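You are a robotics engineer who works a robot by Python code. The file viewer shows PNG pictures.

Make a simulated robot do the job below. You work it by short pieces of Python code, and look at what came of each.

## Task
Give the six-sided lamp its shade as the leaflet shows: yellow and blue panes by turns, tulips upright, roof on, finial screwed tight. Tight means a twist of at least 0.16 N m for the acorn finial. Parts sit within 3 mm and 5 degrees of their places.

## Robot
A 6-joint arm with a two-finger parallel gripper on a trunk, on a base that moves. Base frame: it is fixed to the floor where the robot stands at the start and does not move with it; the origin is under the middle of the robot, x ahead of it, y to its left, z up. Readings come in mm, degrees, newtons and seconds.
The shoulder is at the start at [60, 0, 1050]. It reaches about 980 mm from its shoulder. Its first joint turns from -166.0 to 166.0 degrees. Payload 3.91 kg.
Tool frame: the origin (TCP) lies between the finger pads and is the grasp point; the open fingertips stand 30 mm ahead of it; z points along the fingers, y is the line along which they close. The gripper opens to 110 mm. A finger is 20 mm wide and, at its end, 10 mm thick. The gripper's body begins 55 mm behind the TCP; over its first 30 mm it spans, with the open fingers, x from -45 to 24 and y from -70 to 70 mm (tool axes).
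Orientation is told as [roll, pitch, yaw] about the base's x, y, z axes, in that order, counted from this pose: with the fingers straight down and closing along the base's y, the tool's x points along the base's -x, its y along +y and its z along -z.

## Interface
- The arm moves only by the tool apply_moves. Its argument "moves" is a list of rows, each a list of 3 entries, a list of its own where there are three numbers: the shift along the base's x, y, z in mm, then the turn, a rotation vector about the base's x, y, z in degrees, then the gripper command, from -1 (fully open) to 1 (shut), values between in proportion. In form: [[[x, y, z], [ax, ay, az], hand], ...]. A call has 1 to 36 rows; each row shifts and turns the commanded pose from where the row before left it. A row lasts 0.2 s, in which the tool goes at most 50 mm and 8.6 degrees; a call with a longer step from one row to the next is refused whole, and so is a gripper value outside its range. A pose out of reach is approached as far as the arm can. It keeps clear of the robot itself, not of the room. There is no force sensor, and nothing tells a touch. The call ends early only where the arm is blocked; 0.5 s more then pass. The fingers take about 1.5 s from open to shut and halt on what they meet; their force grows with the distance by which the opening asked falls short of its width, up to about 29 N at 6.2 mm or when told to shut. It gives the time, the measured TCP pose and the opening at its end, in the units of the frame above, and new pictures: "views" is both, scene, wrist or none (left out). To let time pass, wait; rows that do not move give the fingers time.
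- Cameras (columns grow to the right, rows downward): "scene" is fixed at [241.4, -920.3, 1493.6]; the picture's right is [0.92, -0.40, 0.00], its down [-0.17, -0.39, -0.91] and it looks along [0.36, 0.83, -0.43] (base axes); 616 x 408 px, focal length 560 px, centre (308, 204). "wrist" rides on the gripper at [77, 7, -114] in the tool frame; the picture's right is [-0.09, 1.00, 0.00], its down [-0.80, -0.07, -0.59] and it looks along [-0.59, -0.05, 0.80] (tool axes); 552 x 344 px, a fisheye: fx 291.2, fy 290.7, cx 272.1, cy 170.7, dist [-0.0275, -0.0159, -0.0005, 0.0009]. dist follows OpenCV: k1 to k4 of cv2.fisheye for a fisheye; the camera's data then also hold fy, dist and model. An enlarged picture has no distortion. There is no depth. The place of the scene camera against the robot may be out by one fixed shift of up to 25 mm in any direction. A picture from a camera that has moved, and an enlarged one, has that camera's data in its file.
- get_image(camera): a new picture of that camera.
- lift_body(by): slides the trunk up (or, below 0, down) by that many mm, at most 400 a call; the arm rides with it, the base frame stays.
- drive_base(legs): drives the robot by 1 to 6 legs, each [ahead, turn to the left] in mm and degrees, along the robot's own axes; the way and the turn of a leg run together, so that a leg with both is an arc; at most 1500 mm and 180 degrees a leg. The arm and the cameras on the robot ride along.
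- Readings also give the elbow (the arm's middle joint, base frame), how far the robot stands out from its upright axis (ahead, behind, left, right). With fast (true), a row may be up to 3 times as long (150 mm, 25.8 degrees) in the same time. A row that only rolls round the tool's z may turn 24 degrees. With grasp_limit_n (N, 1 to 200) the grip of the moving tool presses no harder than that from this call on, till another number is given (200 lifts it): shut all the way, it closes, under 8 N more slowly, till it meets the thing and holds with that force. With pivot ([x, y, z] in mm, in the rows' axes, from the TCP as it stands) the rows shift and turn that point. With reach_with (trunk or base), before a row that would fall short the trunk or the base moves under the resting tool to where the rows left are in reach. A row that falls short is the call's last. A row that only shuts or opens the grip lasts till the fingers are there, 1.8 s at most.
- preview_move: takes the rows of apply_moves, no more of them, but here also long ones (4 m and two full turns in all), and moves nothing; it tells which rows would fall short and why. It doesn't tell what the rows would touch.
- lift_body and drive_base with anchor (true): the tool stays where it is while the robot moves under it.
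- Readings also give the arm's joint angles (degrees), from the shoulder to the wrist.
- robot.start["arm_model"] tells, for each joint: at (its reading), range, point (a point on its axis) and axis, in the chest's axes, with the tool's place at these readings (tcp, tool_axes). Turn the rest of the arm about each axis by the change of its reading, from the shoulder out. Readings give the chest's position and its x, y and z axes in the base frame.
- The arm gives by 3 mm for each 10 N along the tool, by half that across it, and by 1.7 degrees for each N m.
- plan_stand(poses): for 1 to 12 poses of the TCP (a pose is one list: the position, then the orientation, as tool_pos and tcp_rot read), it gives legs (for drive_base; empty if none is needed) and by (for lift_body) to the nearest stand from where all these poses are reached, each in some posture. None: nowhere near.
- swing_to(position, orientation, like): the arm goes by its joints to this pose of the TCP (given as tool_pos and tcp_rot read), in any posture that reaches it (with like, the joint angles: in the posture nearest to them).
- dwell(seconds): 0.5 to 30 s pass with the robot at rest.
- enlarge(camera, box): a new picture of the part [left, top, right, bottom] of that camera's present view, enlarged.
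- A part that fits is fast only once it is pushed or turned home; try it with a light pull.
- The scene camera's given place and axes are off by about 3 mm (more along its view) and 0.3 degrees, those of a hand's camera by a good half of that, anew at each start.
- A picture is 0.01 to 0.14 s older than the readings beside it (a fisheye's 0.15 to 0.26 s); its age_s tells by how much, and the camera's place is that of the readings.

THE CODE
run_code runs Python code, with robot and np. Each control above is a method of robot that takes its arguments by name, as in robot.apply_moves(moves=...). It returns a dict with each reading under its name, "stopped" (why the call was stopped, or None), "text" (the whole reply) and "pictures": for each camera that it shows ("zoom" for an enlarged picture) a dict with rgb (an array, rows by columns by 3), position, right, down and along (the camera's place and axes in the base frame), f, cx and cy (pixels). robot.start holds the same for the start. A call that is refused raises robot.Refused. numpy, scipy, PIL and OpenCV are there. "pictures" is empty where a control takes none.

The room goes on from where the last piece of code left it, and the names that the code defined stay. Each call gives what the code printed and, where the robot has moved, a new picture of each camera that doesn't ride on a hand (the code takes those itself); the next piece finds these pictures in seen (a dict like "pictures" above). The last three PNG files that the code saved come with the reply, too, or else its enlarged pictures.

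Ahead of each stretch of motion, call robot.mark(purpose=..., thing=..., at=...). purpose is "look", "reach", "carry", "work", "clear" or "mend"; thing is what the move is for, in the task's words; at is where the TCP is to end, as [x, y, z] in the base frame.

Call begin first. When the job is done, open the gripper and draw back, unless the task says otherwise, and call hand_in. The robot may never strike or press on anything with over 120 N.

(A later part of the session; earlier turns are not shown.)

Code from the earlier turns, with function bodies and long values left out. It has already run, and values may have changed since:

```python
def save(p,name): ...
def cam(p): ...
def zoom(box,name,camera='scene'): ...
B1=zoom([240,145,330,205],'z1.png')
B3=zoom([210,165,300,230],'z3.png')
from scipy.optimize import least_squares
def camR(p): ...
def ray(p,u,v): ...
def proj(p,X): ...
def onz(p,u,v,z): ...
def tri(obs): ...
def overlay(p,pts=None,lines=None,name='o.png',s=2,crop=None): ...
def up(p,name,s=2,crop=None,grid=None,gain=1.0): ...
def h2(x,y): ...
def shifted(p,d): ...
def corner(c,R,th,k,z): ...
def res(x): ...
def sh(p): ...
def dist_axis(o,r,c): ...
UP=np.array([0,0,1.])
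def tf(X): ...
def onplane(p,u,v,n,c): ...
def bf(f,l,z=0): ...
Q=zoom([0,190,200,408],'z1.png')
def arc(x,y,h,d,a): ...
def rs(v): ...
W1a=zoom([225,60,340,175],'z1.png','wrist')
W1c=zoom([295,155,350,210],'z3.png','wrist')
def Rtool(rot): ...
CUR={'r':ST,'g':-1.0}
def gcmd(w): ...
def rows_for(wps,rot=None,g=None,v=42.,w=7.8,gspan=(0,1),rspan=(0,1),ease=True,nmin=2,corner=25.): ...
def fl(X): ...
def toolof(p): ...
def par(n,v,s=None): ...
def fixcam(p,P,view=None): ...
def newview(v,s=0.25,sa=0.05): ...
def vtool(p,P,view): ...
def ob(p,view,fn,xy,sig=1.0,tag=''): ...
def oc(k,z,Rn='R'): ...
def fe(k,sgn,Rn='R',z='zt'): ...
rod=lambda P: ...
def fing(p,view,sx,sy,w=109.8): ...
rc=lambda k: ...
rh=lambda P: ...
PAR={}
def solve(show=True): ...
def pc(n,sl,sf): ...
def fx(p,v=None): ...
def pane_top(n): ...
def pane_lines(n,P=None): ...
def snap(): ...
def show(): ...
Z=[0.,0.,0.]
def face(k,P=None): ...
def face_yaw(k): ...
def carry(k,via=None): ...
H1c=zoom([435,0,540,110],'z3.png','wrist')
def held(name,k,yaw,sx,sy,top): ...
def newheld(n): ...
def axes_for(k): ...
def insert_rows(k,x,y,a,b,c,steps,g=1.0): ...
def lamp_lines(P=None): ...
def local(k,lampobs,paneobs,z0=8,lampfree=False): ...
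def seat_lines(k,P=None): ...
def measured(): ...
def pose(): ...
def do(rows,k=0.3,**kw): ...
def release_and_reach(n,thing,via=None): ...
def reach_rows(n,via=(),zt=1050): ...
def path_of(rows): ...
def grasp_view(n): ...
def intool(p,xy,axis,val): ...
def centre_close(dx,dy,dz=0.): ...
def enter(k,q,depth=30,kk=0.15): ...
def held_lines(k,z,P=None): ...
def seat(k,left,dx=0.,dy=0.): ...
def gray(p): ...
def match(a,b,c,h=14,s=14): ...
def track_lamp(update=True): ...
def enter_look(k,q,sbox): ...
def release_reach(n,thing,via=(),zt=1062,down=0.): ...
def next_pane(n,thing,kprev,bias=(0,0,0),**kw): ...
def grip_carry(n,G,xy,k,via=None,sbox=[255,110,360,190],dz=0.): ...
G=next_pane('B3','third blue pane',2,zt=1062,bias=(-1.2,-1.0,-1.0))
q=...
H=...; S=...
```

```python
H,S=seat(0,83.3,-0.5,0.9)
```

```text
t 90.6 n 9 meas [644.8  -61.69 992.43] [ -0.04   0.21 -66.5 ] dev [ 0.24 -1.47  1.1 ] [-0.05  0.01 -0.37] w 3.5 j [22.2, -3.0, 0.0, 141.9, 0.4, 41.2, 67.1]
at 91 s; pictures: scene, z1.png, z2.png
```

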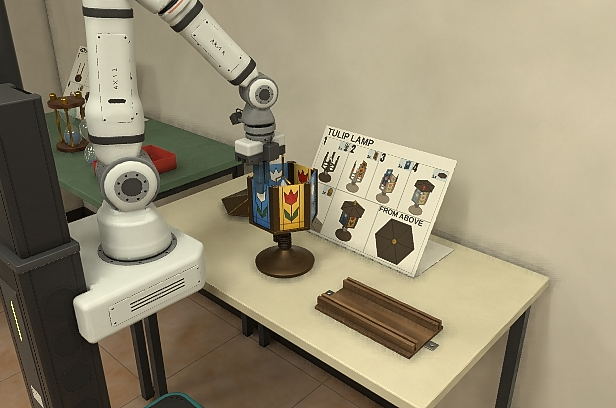

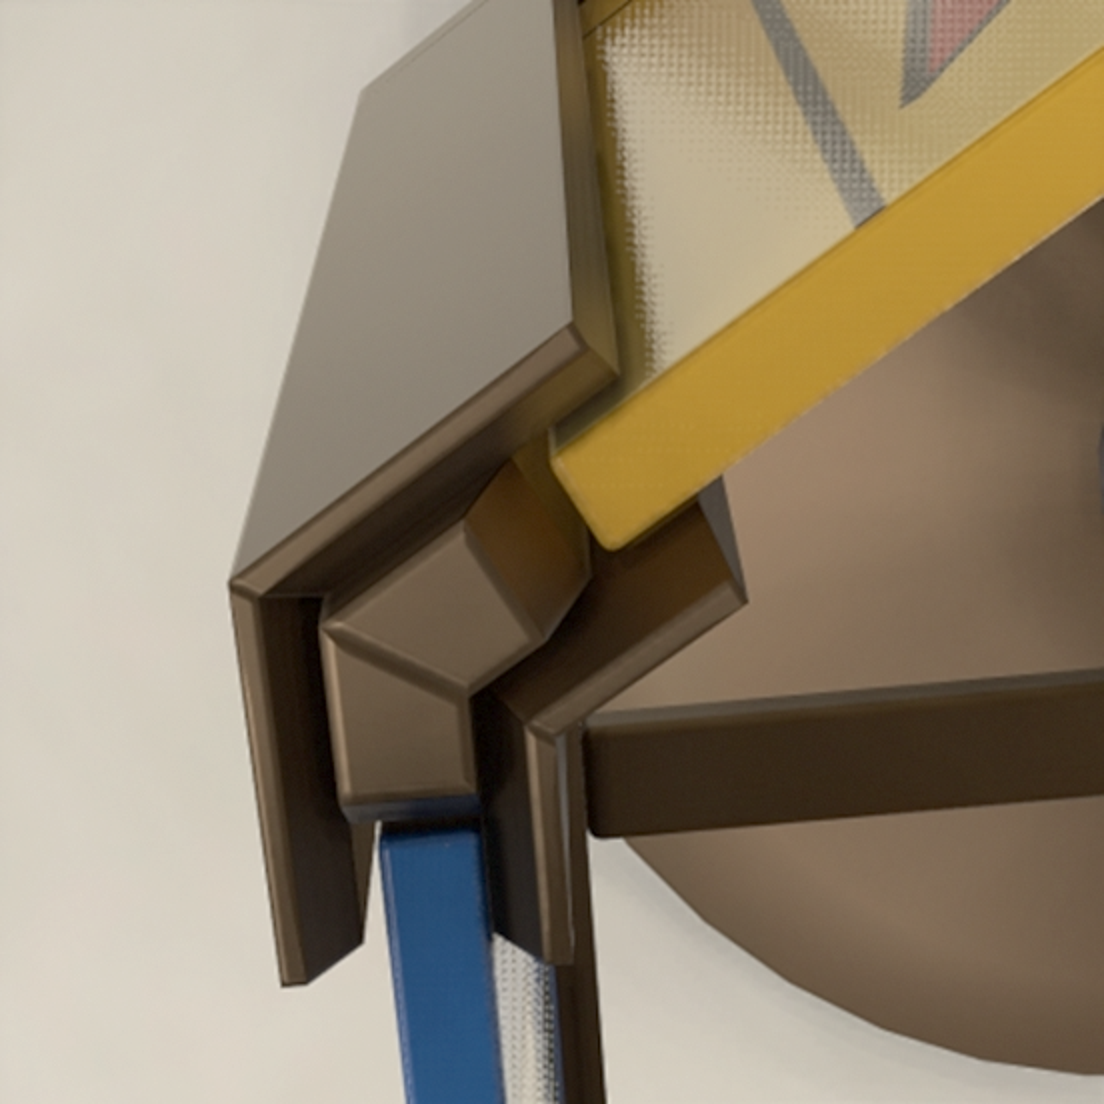

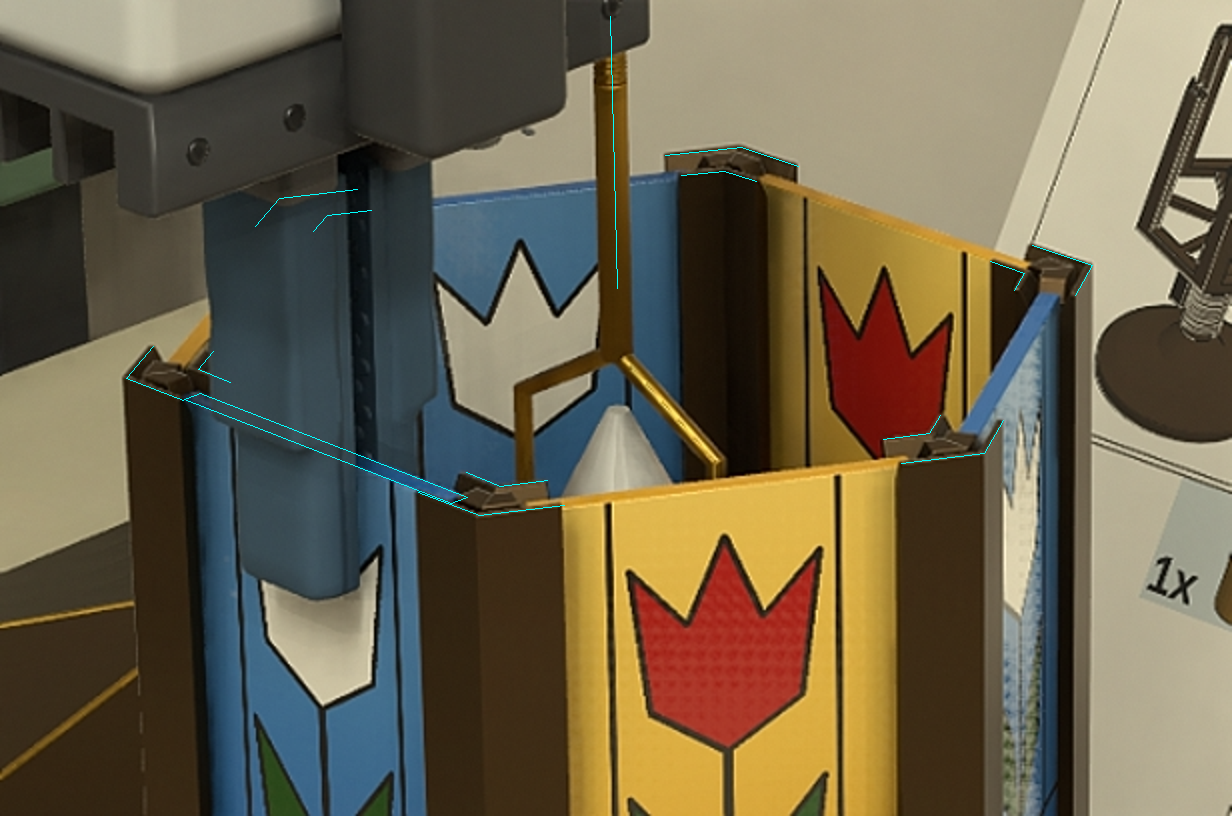

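```python
def px(xy): return np.array(h2(*xy))+.5
q1=fx(W1a,'v1'); RC=np.array([PAR['rx'],PAR['ry']]); zh=PAR['rzt']
print('roof',tf([*RC,zh]))
for xy in [(489,718),(654,716),(570,646),(575,793),(551,719),(591,719)]: print(xy,np.linalg.norm(onz(q1,*px(xy),zh)[:2]-RC))
for xy in [(559,604),(490,652),(639,636)]:
    print([ (z,round(float(np.linalg.norm(onz(q1,*px(xy),z)[:2]-RC)),1)) for z in (774,776,778,780,782)])
qs=fx(Q)
print('baseboard foot',[tf(onz(qs,*px(xy),0)) for xy in [(562,277),(900,484),(1010,551),(1230,688),(320,124)]])
print('table far edge',[tf(onz(fx(B1),*px(xy),740)) for xy in [(222,355),(460,425),(780,545),(855,568)]])
print('finial top',tf(tri([(fx(B1),*px((518,377))),(fx(H1c,'v4'),*px((633,1033)))])[0]))
print('finial foot',tf(onz(fx(W1c,'v1'),*px((546,536)),740)),tf(onz(fx(W1c,'v1'),*px((472,538)),740)),tf(onz(fx(W1c,'v1'),*px((620,528)),740)), tf(onz(fx(B1),*px((521,513)),740)))
print('w/ far edge',[tf(onz(fx(H1c,'v4'),*px(xy),740)) for xy in [(804,957),(500,1095)]])
# roof rim profile
qb=fx(B3); up(B3,'z1.png',4,crop=[80,130,400,350],gain=1.6)
```

```text
roof [903.08 246.15 792.84]
(489, 718) 16.913318299187
(654, 716) 17.034136599919158
(570, 646) 16.91530583925037
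(575, 793) 17.444040907070722
(551, 719) 4.1534521045047175
(591, 719) 4.086116974924986
[(774, 17.0), (776, 18.0), (778, 19.0), (780, 20.0), (782, 21.0)]
[(774, 17.5), (776, 17.9), (778, 18.3), (780, 18.8), (782, 19.4)]
[(774, 17.4), (776, 17.9), (778, 18.4), (780, 18.9), (782, 19.5)]
baseboard foot [array([1111.82, 1301.69,    0.  ]), array([1112.99,  617.09,    0.  ]), array([1113.74,  435.97,    0.  ]), array([1111.74,  115.96,    0.  ]), array([1118.8 , 1971.23,    0.  ])]
table far edge [array([1094.37,  454.35,  740.  ]), array([1102.25,  373.58,  740.  ]), array([1100.45,  259.24,  740.  ]), array([1102.36,  235.77,  740.  ])]
finial top [1065.23  319.29  778.31]
finial foot [1071.55  322.13  740.  ] [1070.73  310.14  740.  ] [1071.11  334.1   740.  ] [1071.93  321.19  740.  ]
w/ far edge [array([1102.44,  457.67,  740.  ]), array([1100.23,  264.09,  740.  ])]
at 91 s; pictures: z1.png
```

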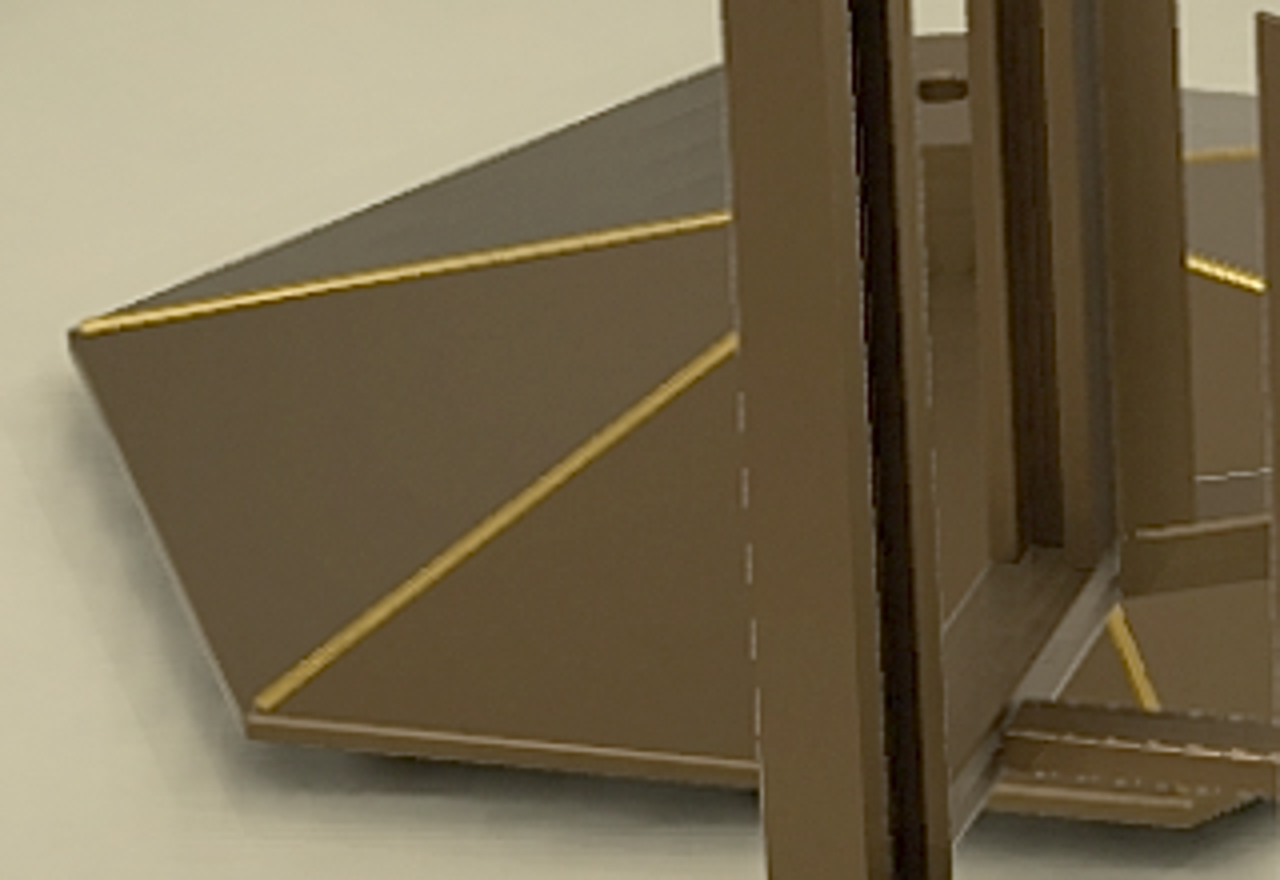

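```python
p0,_=pose(); robot.mark(purpose='clear',thing='third blue pane',at=fl(p0+[0,0,45]))
do([[Z,Z,gcmd(22)]],k=0.1)
YG=PAR['rth']+30-180-90; print(YG)
tg=np.r_[RC,PAR['rzt']-13.5+30]
robot.mark(purpose='reach',thing='roof',at=fl(tg))
p0,_=pose()
w=[np.r_[p0[:2],1066],bf(700,90,1062),np.r_[RC,960],tg+[0,0,22]]
rows=rows_for(w,rot=[0,0,YG],g=gcmd(58),corner=[28,60,80],rspan=(0.12,0.85),gspan=(0.25,0.7)); rows+=[[Z,Z,rows[-1][2]]]
print(path_of(rows)); print(robot.preview_move(moves=rows)['text'])
r=do(rows,k=0.4)
Ra=zoom([215,70,335,190],'z1.png','wrist'); up(Ra,'z1.png',2,gain=1.5); up(CUR['p'],'w.png',2,gain=1.2); W5=CUR['p']
N=track_lamp(); overlay(fx(N),lines=sum([seat_lines(k) for k in range(6)],[]),name='z2.png')
```

```text
t 91.5 n 1 meas [645.92 -61.49 991.45] [ -0.08   0.27 -65.91] dev [ 1.33 -1.05 -0.05] [0.   0.07 0.28] w 22.1 j [22.1, -2.8, 0.0, 142.0, 0.4, 40.9, 66.7]
-35.055593735266456
[[ 644.72  -60.54 1002.6 ]
 [ 644.72  -60.54 1027.59]
 [ 648.79  -49.46 1062.22]
 [ 662.98  -10.81 1064.68]
 [ 677.33   28.27 1063.64]
 [ 694.27   66.1  1060.59]
 [ 717.79   99.26 1052.09]
 [ 746.68  125.89 1038.55]
 [ 777.35  149.48 1023.15]
 [ 808.03  173.06 1007.74]
 [ 838.7   196.65  992.34]
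 [ 868.22  219.35  973.91]
 [ 891.77  237.46  945.17]
 [ 902.63  245.8   906.28]
 [ 903.08  246.15  867.43]
 [ 903.08  246.15  842.44]
 [ 903.08  246.15  831.34]
 [ 903.08  246.15  831.34]]
every row is in reach
t 95.3 n 18 meas [902.81 248.01 829.92] [  0.18   0.04 -35.19] dev [-0.27  1.86 -1.41] [ 0.17 -0.06 -0.13] w 57.8 j [-21.6, 44.3, 0.0, 99.0, 0.2, 36.7, 79.7]
lamp moved [-0.36  0.37 -0.39] res [ 0.   0.2  0.1 -0.1 -0.   0.   0.1  0.  -0.2 -0. ] scores [0.8, 0.74, 0.96, 0.95, 0.93]
at 96 s; pictures: scene, z1.png, w.png, z2.png
```

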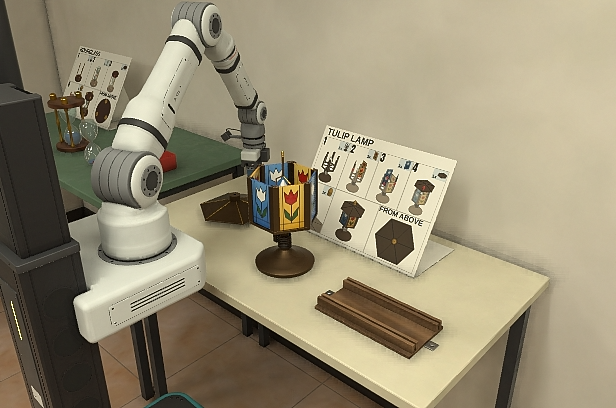

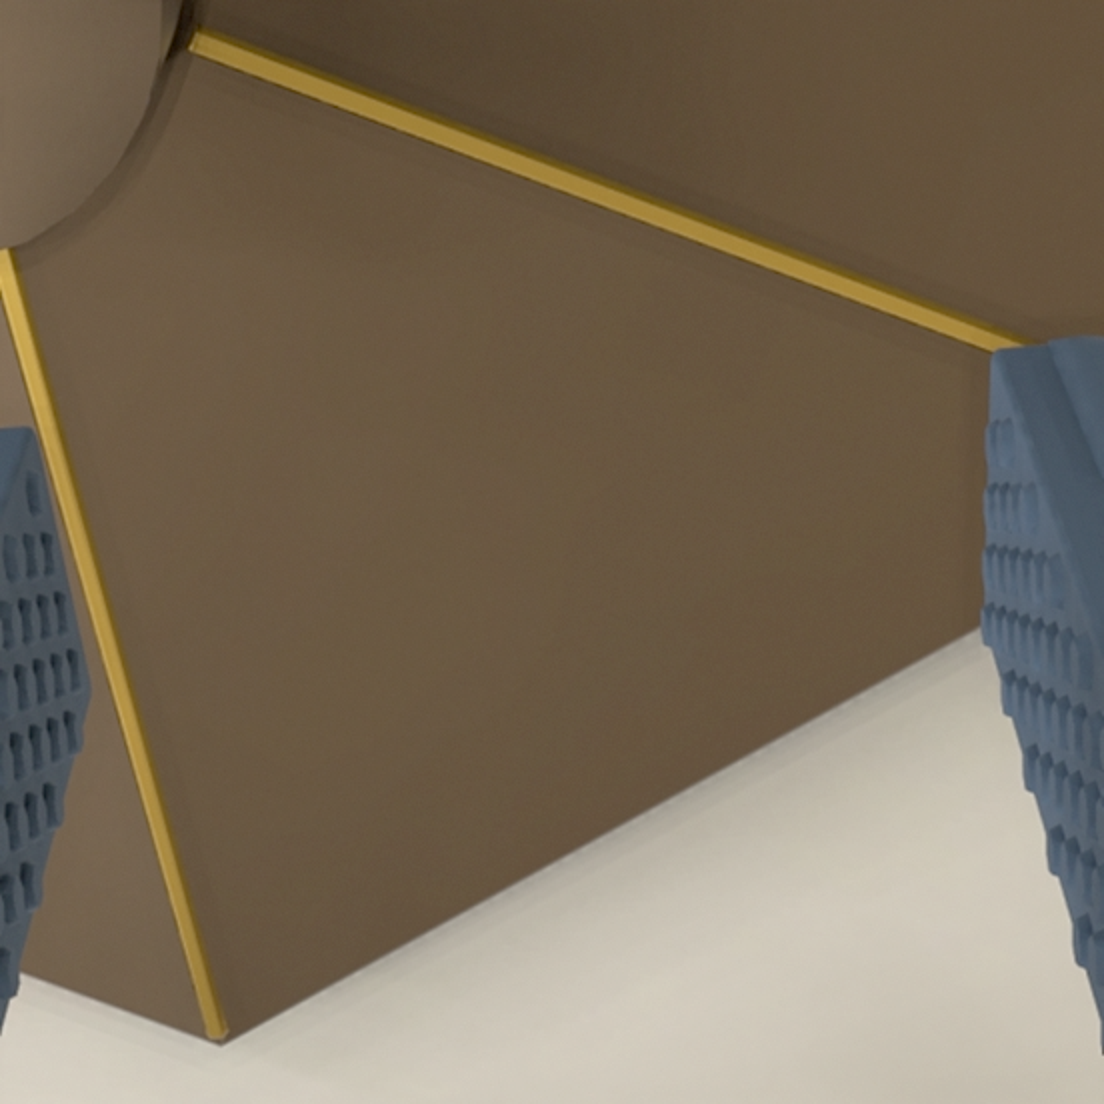

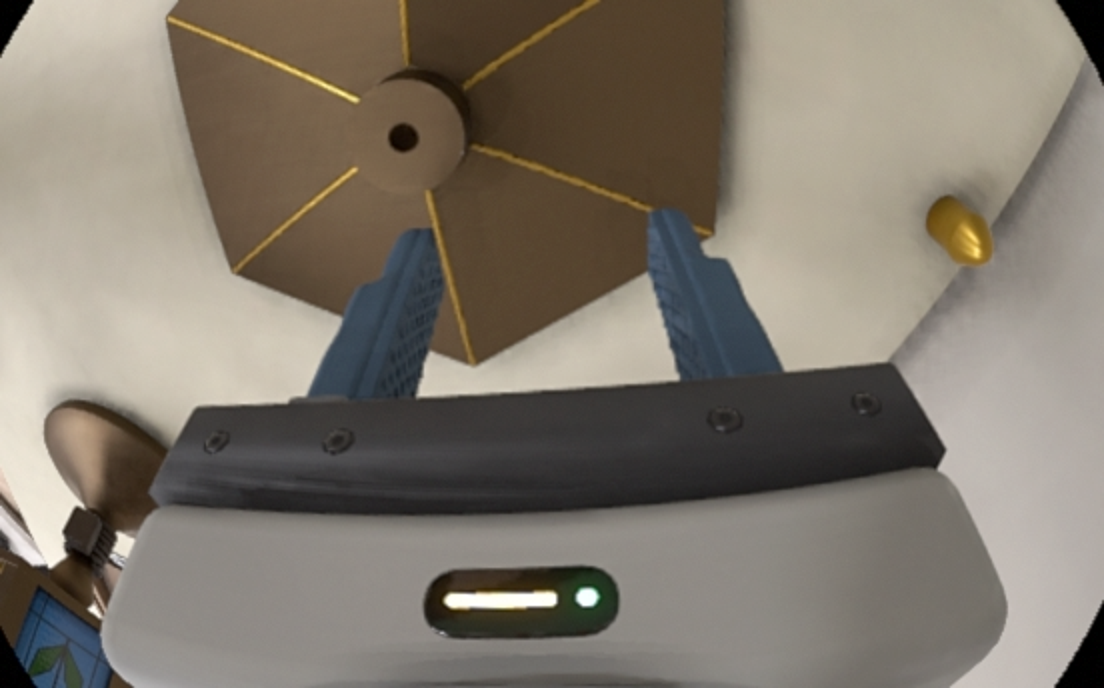

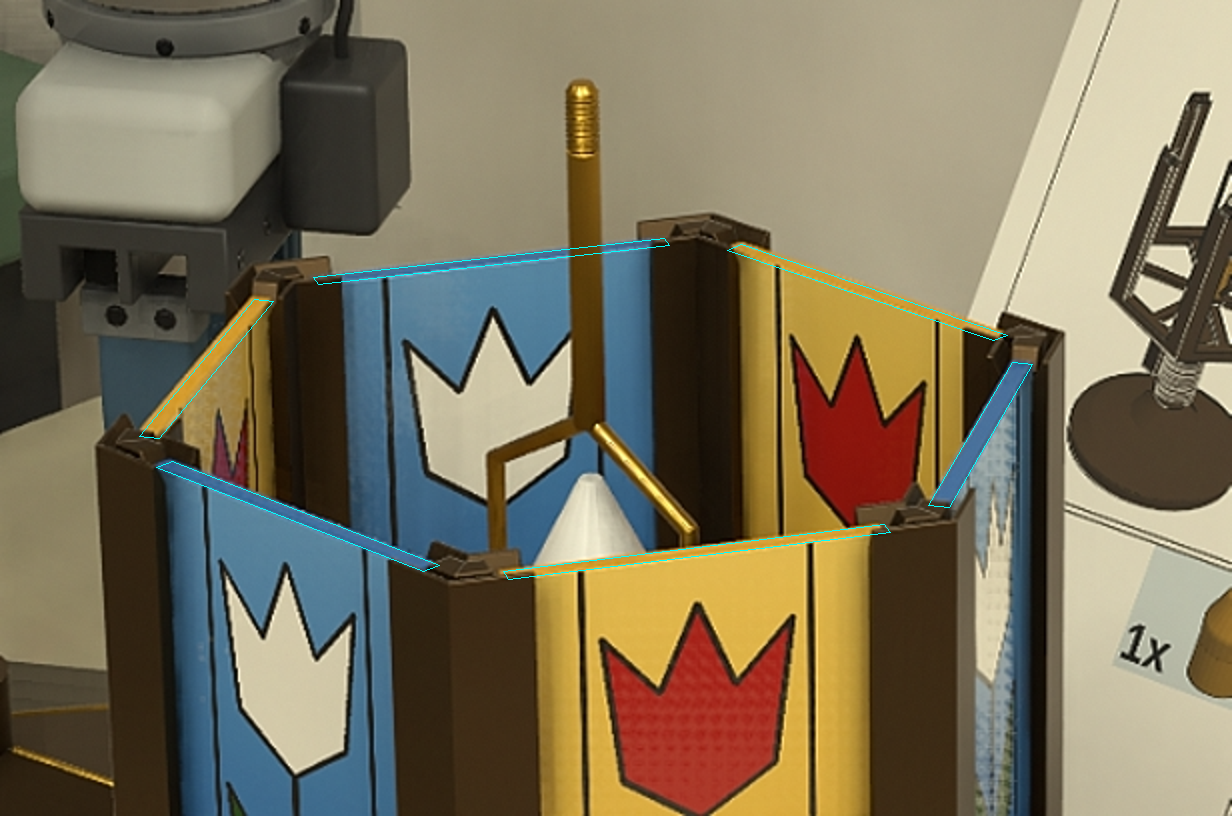

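```python
Rb=zoom([155,15,255,115],'z1.png','wrist'); up(Rb,'z1.png',2,gain=1.4)
Rc=zoom([75,0,370,195],'z2.png','wrist'); up(Rc,'z2.png',2,gain=1.4)
Rs=zoom([190,180,280,240],'z3.png'); up(Rs,'z3.png',2,gain=1.6)
Fz=zoom([450,85,510,145],'f.png','wrist')
```

```text
at 96 s; pictures: z2.png, z3.png, f.png
```

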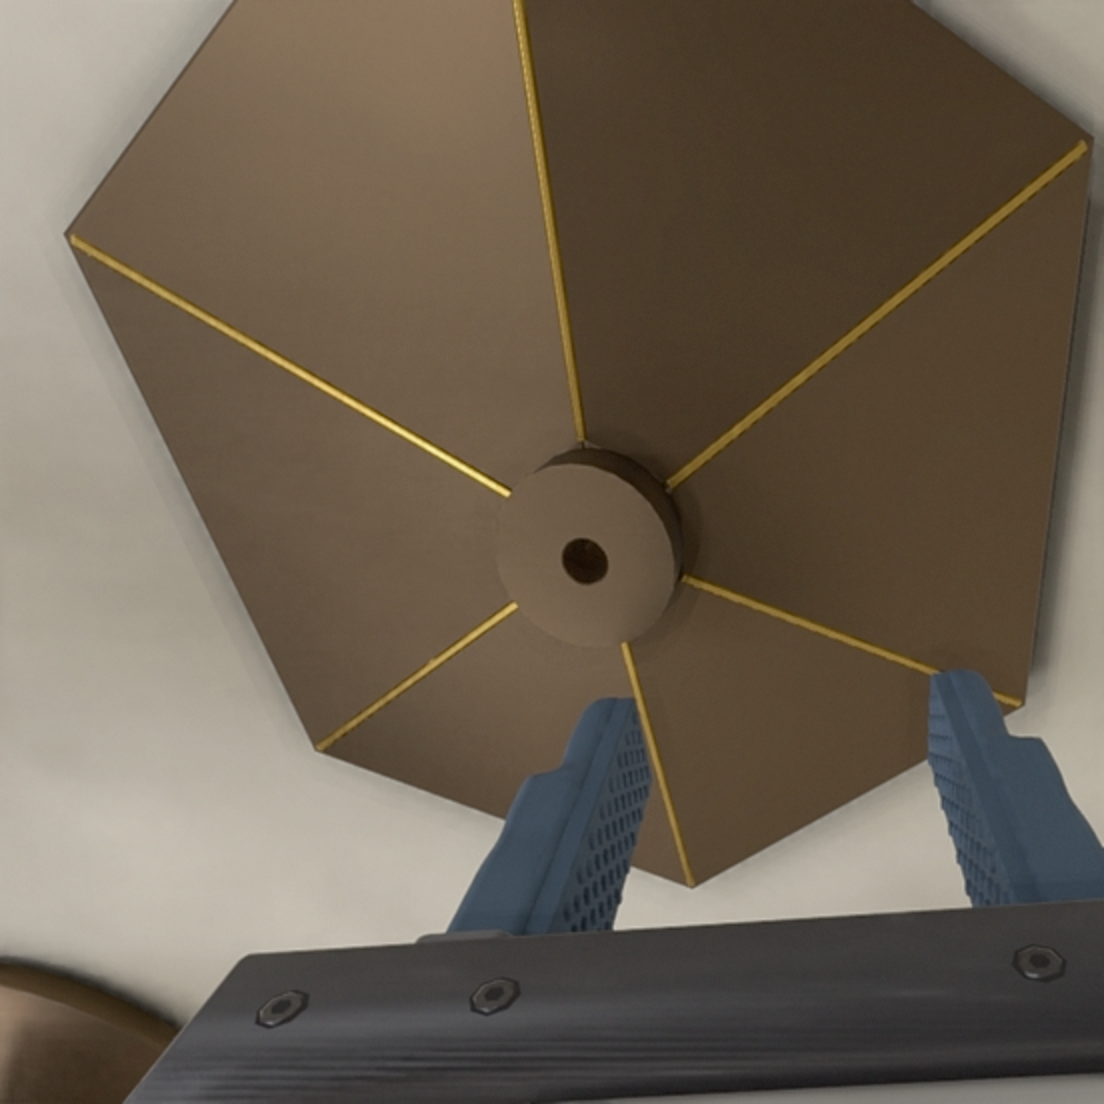

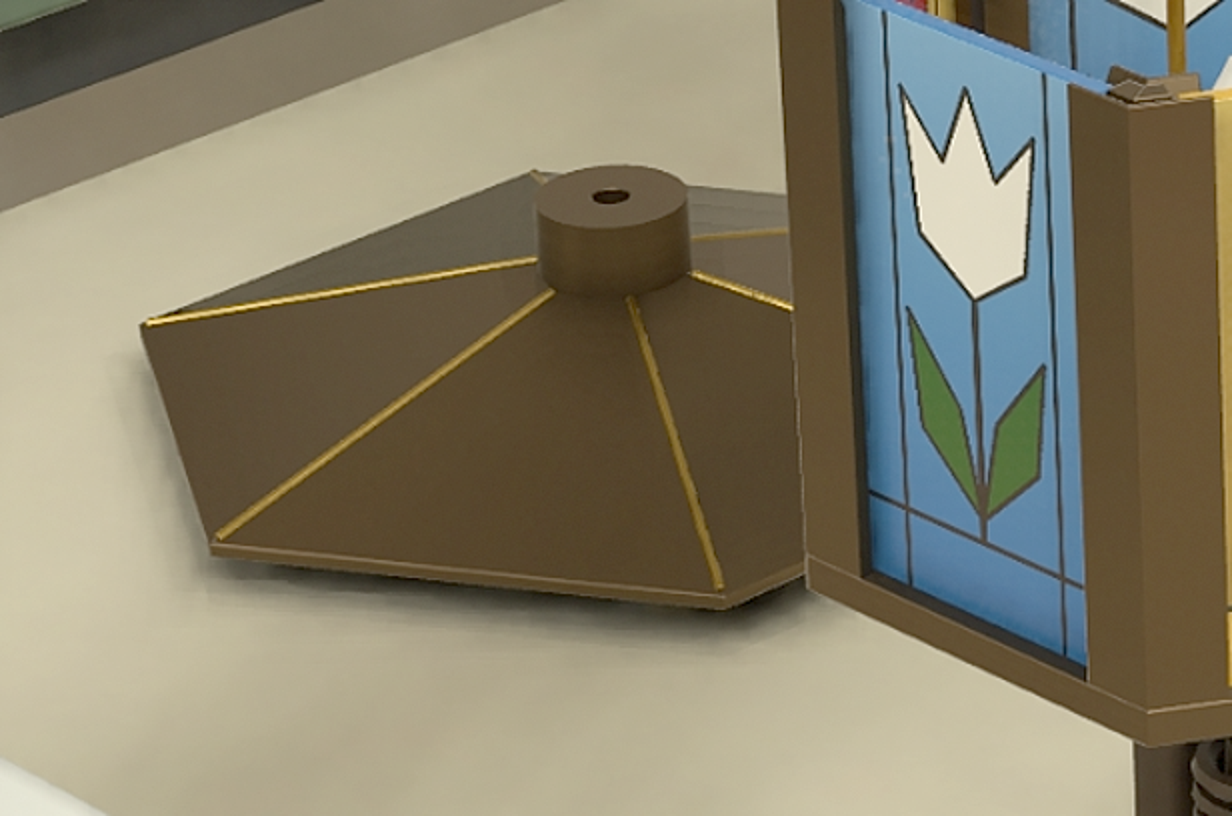

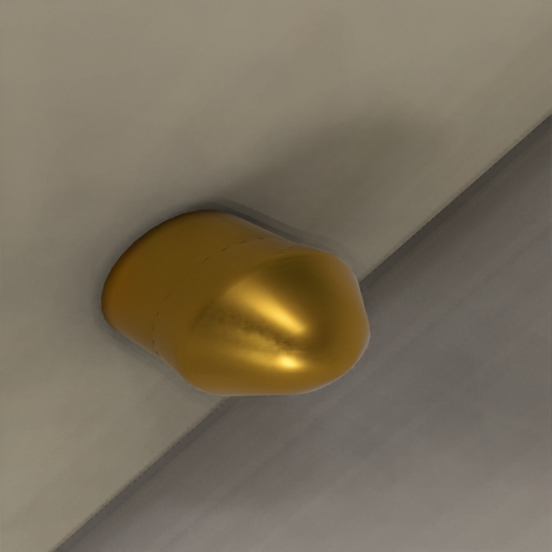

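```python
def fit(pri,O,show=True):
    names=list(pri)
    def rs(x):
        P=dict(PAR); P.update(zip(names,x))
        return np.r_[np.concatenate([(proj(fixcam(p,P,'u'),fn(P))[0]-px(xy)) for p,fn,xy in O]),[(P[n]-pri[n][0])/pri[n][1] for n in names]]
    s=least_squares(rs,[pri[n][0] for n in names],loss='soft_l1',f_scale=2); sd=np.sqrt(np.diag(np.linalg.pinv(s.jac.T@s.jac)))
    if show: print(' '.join(f'{n}={v:.2f}({e:.2f})' for n,v,e in zip(names,s.x,sd))); print('res',np.round(s.fun[:2*len(O)],1))
    P=dict(PAR); P.update(zip(names,s.x)); return P
def upri(s=1.0,a=0.15):
    pri={'u'+c:(0,s) for c in 'xyz'}; pri.update({'u'+c:(0,a) for c in 'abc'}); return pri
ROOF0=RC.copy()
pri=upri(); pri.update(rx=(680,100),ry=(590,100),rth=(205,10),rz=(750.2,1),rzt=(792.8,1),rR=(115.1,0.5))
O=[(Rc,rc(2),(694,887)),(Rc,rc(1),(316,750)),(Rc,rc(0),(65,234)),(Rc,rc(3),(1026,706)),(Rc,rc(4),(1094,137)),(Rc,rh,(585,561)),(Ra,rc(2),(221,1045)),
   (Rs,rc(5),(141,325)),(Rs,rc(0),(211,544)),(Rs,rc(1),(723,597)),(Rs,rh,(611,196))]
P5=fit(pri,O); print('moved',tf([P5['rx']-ROOF0[0],P5['ry']-ROOF0[1],0]))
T5,R5=vtool(Rc,P5,'u'); print('tool',tf(T5),tf(pose()[0]),'hole in tool',R5.T@(rh(P5)-T5))
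qs=fx(Rs); c=np.array([P5['rx'],P5['ry']]); n=np.r_[c-qs['position'][:2],0]; n/=np.linalg.norm(n)
print('hub front wall top/bottom',[onplane(qs,*px(xy),n,np.r_[c,0]@n-17)[2] for xy in [(612,227),(612,296)]])
```

```text
ux=-20.72(0.44) uy=-0.74(0.94) uz=-0.58(0.66) ua=-0.08(0.13) ub=0.10(0.12) uc=-0.11(0.13) rx=651.25(0.37) ry=588.09(0.92) rth=203.92(0.14) rz=748.58(0.51) rzt=791.94(0.55) rR=115.32(0.30)
res [-1.   0.4 -0.5 -0.2 -0.1 -0.5 -0.9 -0.7 -0.2  0.4  0.1  0.   0.4 -0.  -0.5 -0.2  0.3 -0.3  0.9 -0.4  0.  -0.4]
moved [-67.52  21.84   0.  ]
tool [883.63 255.86 829.34] [902.97 246.89 830.77] hole in tool [ 34.73 -35.36  37.42]
hub front wall top/bottom [np.float64(791.8593947624415), np.float64(775.186602674487)]
at 96 s; pictures: none, as the robot has not moved
```

```python
r=robot.dwell(seconds=1.0); print(r['time_s'],tf(r['tool_pos']))
up(snap(),'w.png',2,gain=1.2)
Rc=zoom([40,0,340,195],'z2.png','wrist'); up(Rc,'z2.png',2,gain=1.4)
Rs2=zoom([190,180,280,240],'z3.png'); up(Rs2,'z3.png',2,gain=1.6)
print(match(gray(Rs),gray(Rs2),(305,110),(45,35),60))
```

```text
96.6 [901.55 248.3  830.6 ]
(array([-40.86,   9.99], dtype=float32), 0.98642498254776)
at 97 s; pictures: scene, w.png, z2.png, z3.png
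```

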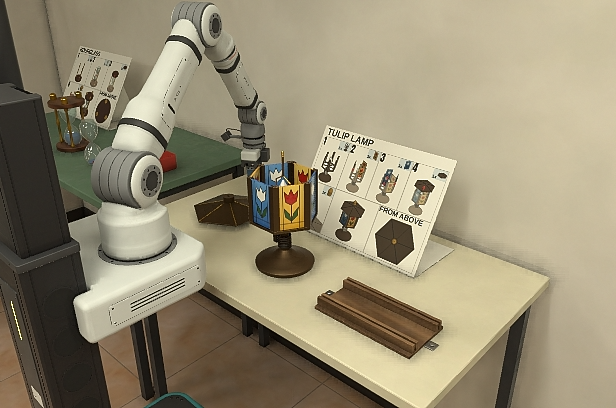

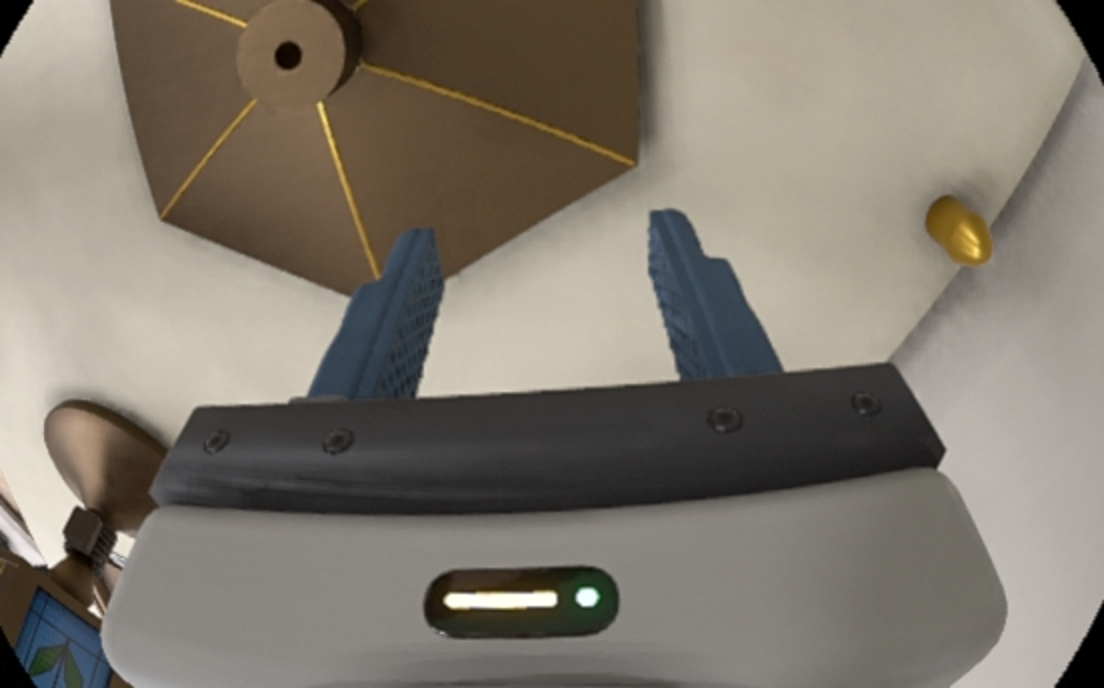

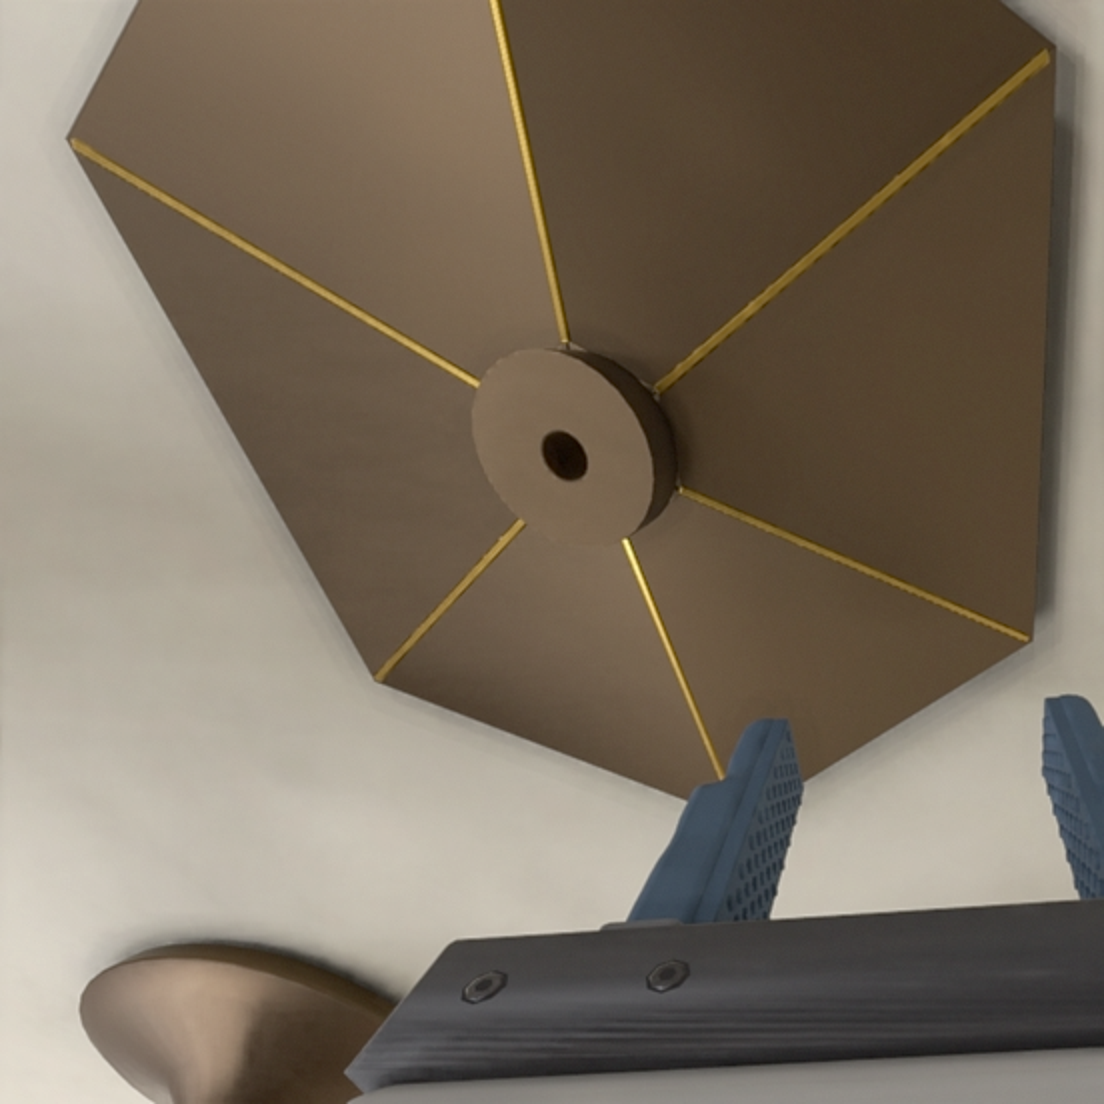

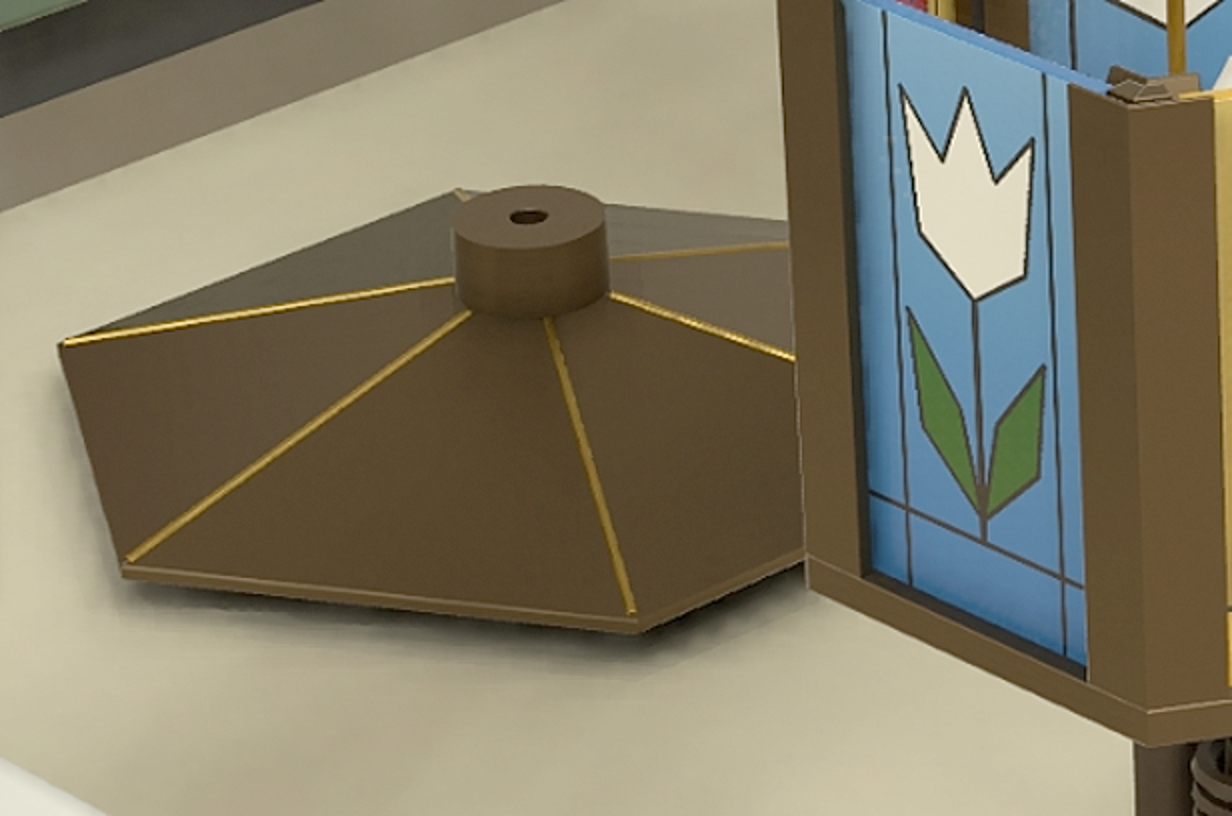

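```python
O=[(Rc,rc(1),(375,681)),(Rc,rc(0),(66,137)),(Rc,rc(3),(1033,641)),(Rc,rc(4),(1057,46)),(Rc,rh,(565,456)),
   (Rs2,rc(5),(59,344)),(Rs2,rc(0),(123,566)),(Rs2,rc(1),(637,622)),(Rs2,rh,(528,216))]
P5=fit(pri,O); print('moved',tf([P5['rx']-ROOF0[0],P5['ry']-ROOF0[1],0]))
T5,R5=vtool(Rc,P5,'u'); print('tool',tf(T5),tf(pose()[0]),'hole in tool',R5.T@(rh(P5)-T5))
Rs3=zoom([190,180,280,240],'x.png'); print(match(gray(Rs2),gray(Rs3),(264,120),(45,35),60))
import os; os.remove('x.png')
```

```text
ux=0.18(0.43) uy=-0.24(0.83) uz=0.05(0.66) ua=-0.03(0.13) ub=0.01(0.12) uc=0.03(0.12) rx=630.91(0.33) ry=582.45(0.83) rth=203.60(0.13) rz=749.62(0.46) rzt=792.93(0.50) rR=115.10(0.28)
res [-0.3 -0.  -0.1  0.3  0.2 -0.3  0.1  0.1  0.  -0.1 -0.2  0.3 -0.2  0.1 -0.3 -0.5  0.6  0. ]
moved [-88.38  25.07   0.  ]
tool [902.8  247.76 830.07] [902.97 246.89 830.77] hole in tool [ 64.96 -64.05  37.01]
(array([ 0.  , -0.02], dtype=float32), 0.9996292591094971)
at 97 s; pictures: 229_zoom.png
```

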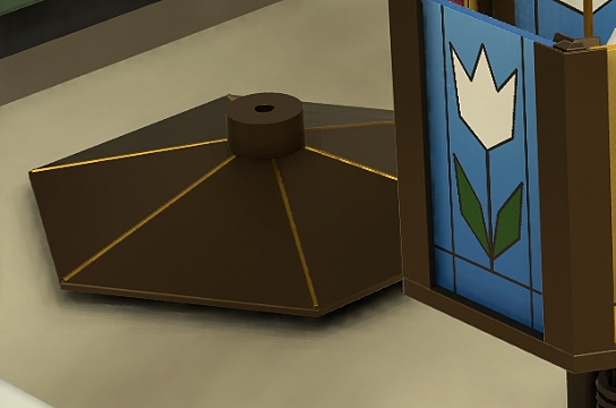

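```python
for n in ('rx','ry','rth','rz','rzt'): PAR[n]=P5[n]
RC=np.array([PAR['rx'],PAR['ry']]); CUR['T']=0.5*(CUR['T']+T5)
YG=PAR['rth']+30-180-90; tg=np.r_[RC,PAR['rzt']-13.5+30]
robot.mark(purpose='reach',thing='roof',at=fl(tg))
p0,_=pose(); e=tg+[0,0,20]
rows=rows_for([0.5*(p0+e)+[0,0,14],e],rot=[0,0,YG],g=gcmd(52),corner=45,v=32); rows+=[[Z,Z,rows[-1][2]]]
r=do(rows,k=0.3)
Ra=zoom([215,60,335,180],'z1.png','wrist'); up(Ra,'z1.png',2,gain=1.5); up(CUR['p'],'w.png',2,gain=1.2)
Rs3=zoom([190,180,280,240],'z3.png'); up(Rs3,'z3.png',2,gain=1.6); print(match(gray(Rs2),gray(Rs3),(70,280),(25,20),40))
```

```text
t 97.9 n 6 meas [814.67 271.41 829.14] [ -0.16  -0.09 -35.99] dev [-0.02  0.2  -0.29] [-0.18  0.02  0.41] w 52.6 j [-27.9, 38.1, 0.0, 113.4, -0.3, 28.7, 87.3]
(array([-0.01,  0.01], dtype=float32), 0.9983102083206177)
at 98 s; pictures: scene, z1.png, w.png, z3.png
```

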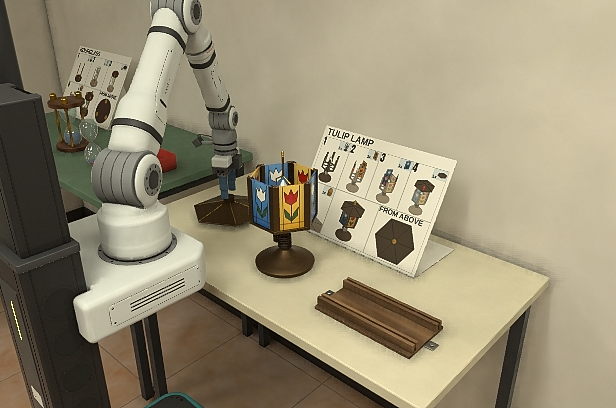

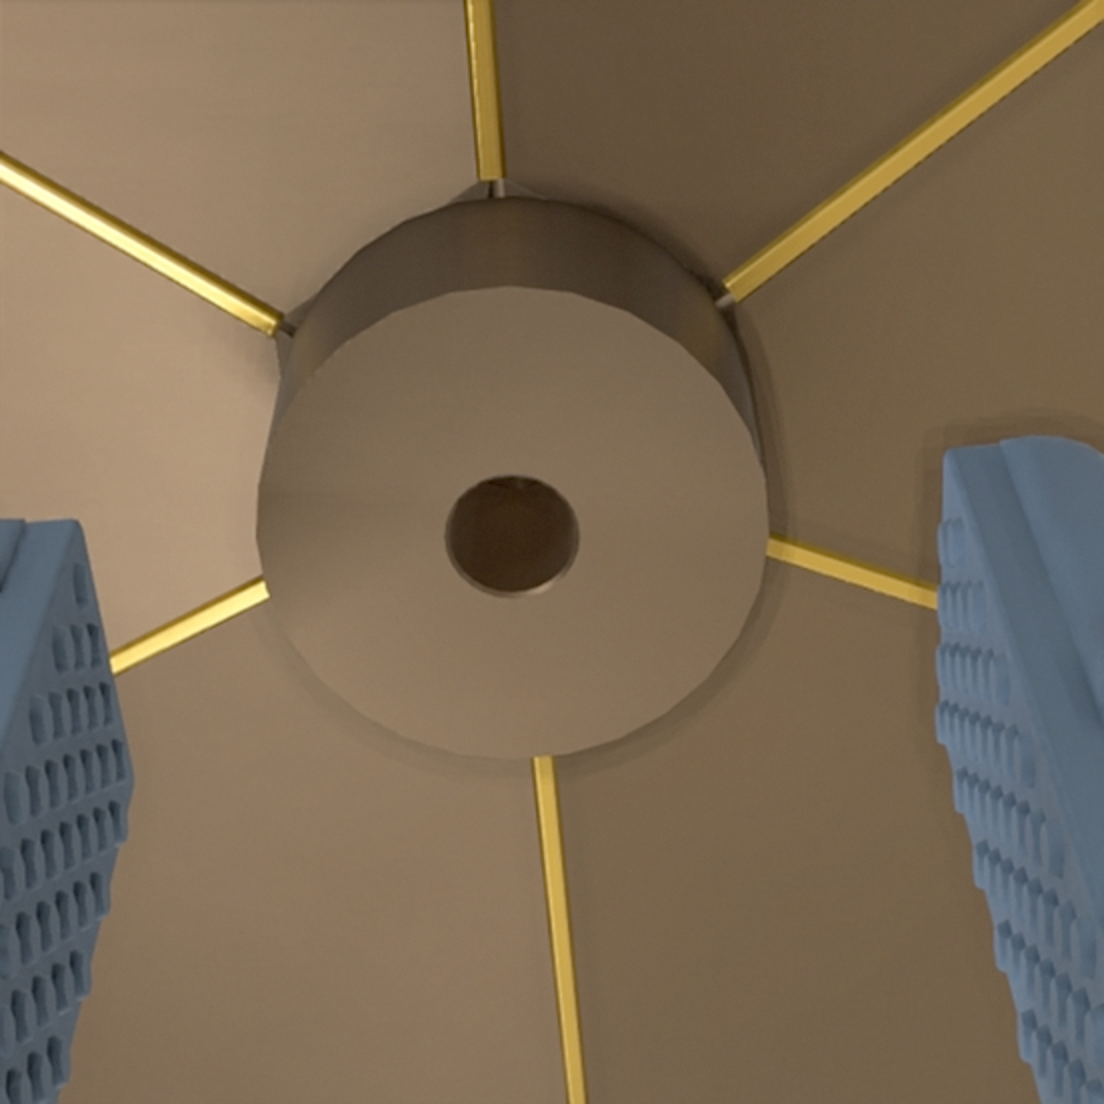

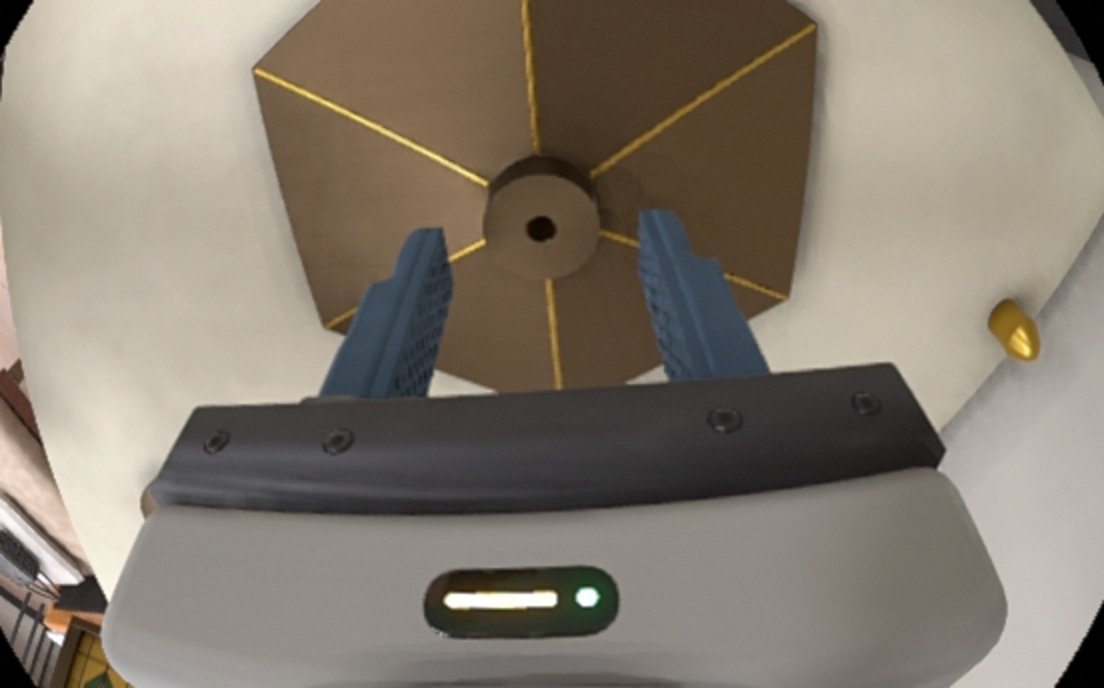

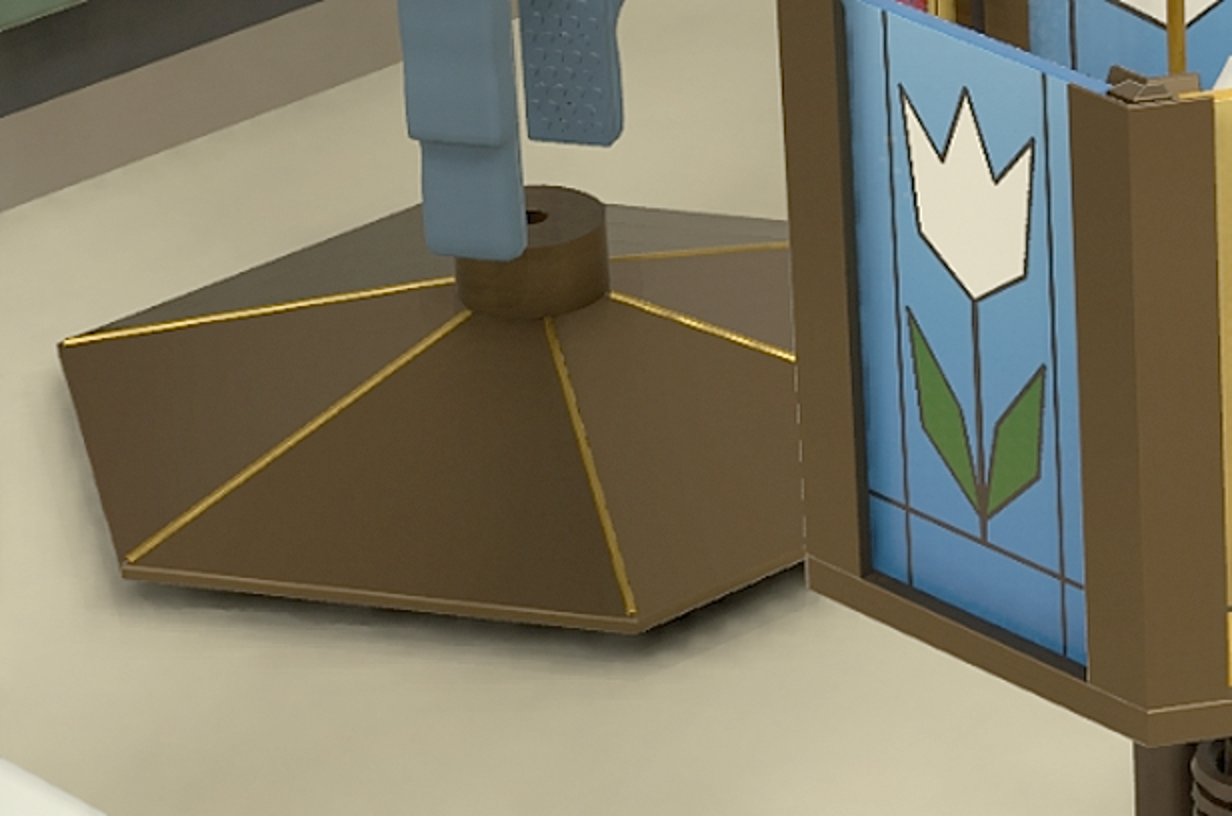

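```python
Fz2=zoom([480,135,535,190],'f.png','wrist')
e=intool(Ra,(512,537),2,36.3); print(e)
Rt=Rtool(pose()[1]); v=Rt@[e[0],e[1]+0.3,0]
g=gcmd(46)
rows=[[fl(v*0.7-UP*5),Z,gcmd(50)],[fl(v*0.3-UP*10),Z,g],[fl(-UP*5),Z,g],[Z,Z,g],[Z,Z,1.0]]
r=do(rows,k=0.3,grasp_limit_n=200)
Rg=zoom([215,70,335,190],'z1.png','wrist'); up(Rg,'z1.png',2,gain=1.5)
Rs3=zoom([190,180,280,240],'z3.png'); up(Rs3,'z3.png',2,gain=1.6); print(match(gray(Rs2),gray(Rs3),(70,280),(25,20),40))
```

```text
[ 3.18 -0.49 36.3 ]
t 100.1 n 5 meas [812.68 272.85 809.84] [ -0.25  -0.09 -36.65] dev [-0.28 -1.11  0.5 ] [-0.2   0.07 -0.38] w 32.4 j [-28.2, 40.4, 0.0, 113.2, -0.2, 26.6, 88.1]
(array([0.05, 0.42], dtype=float32), 0.9857811331748962)
at 100 s; pictures: scene, f.png, z1.png, z3.png
```

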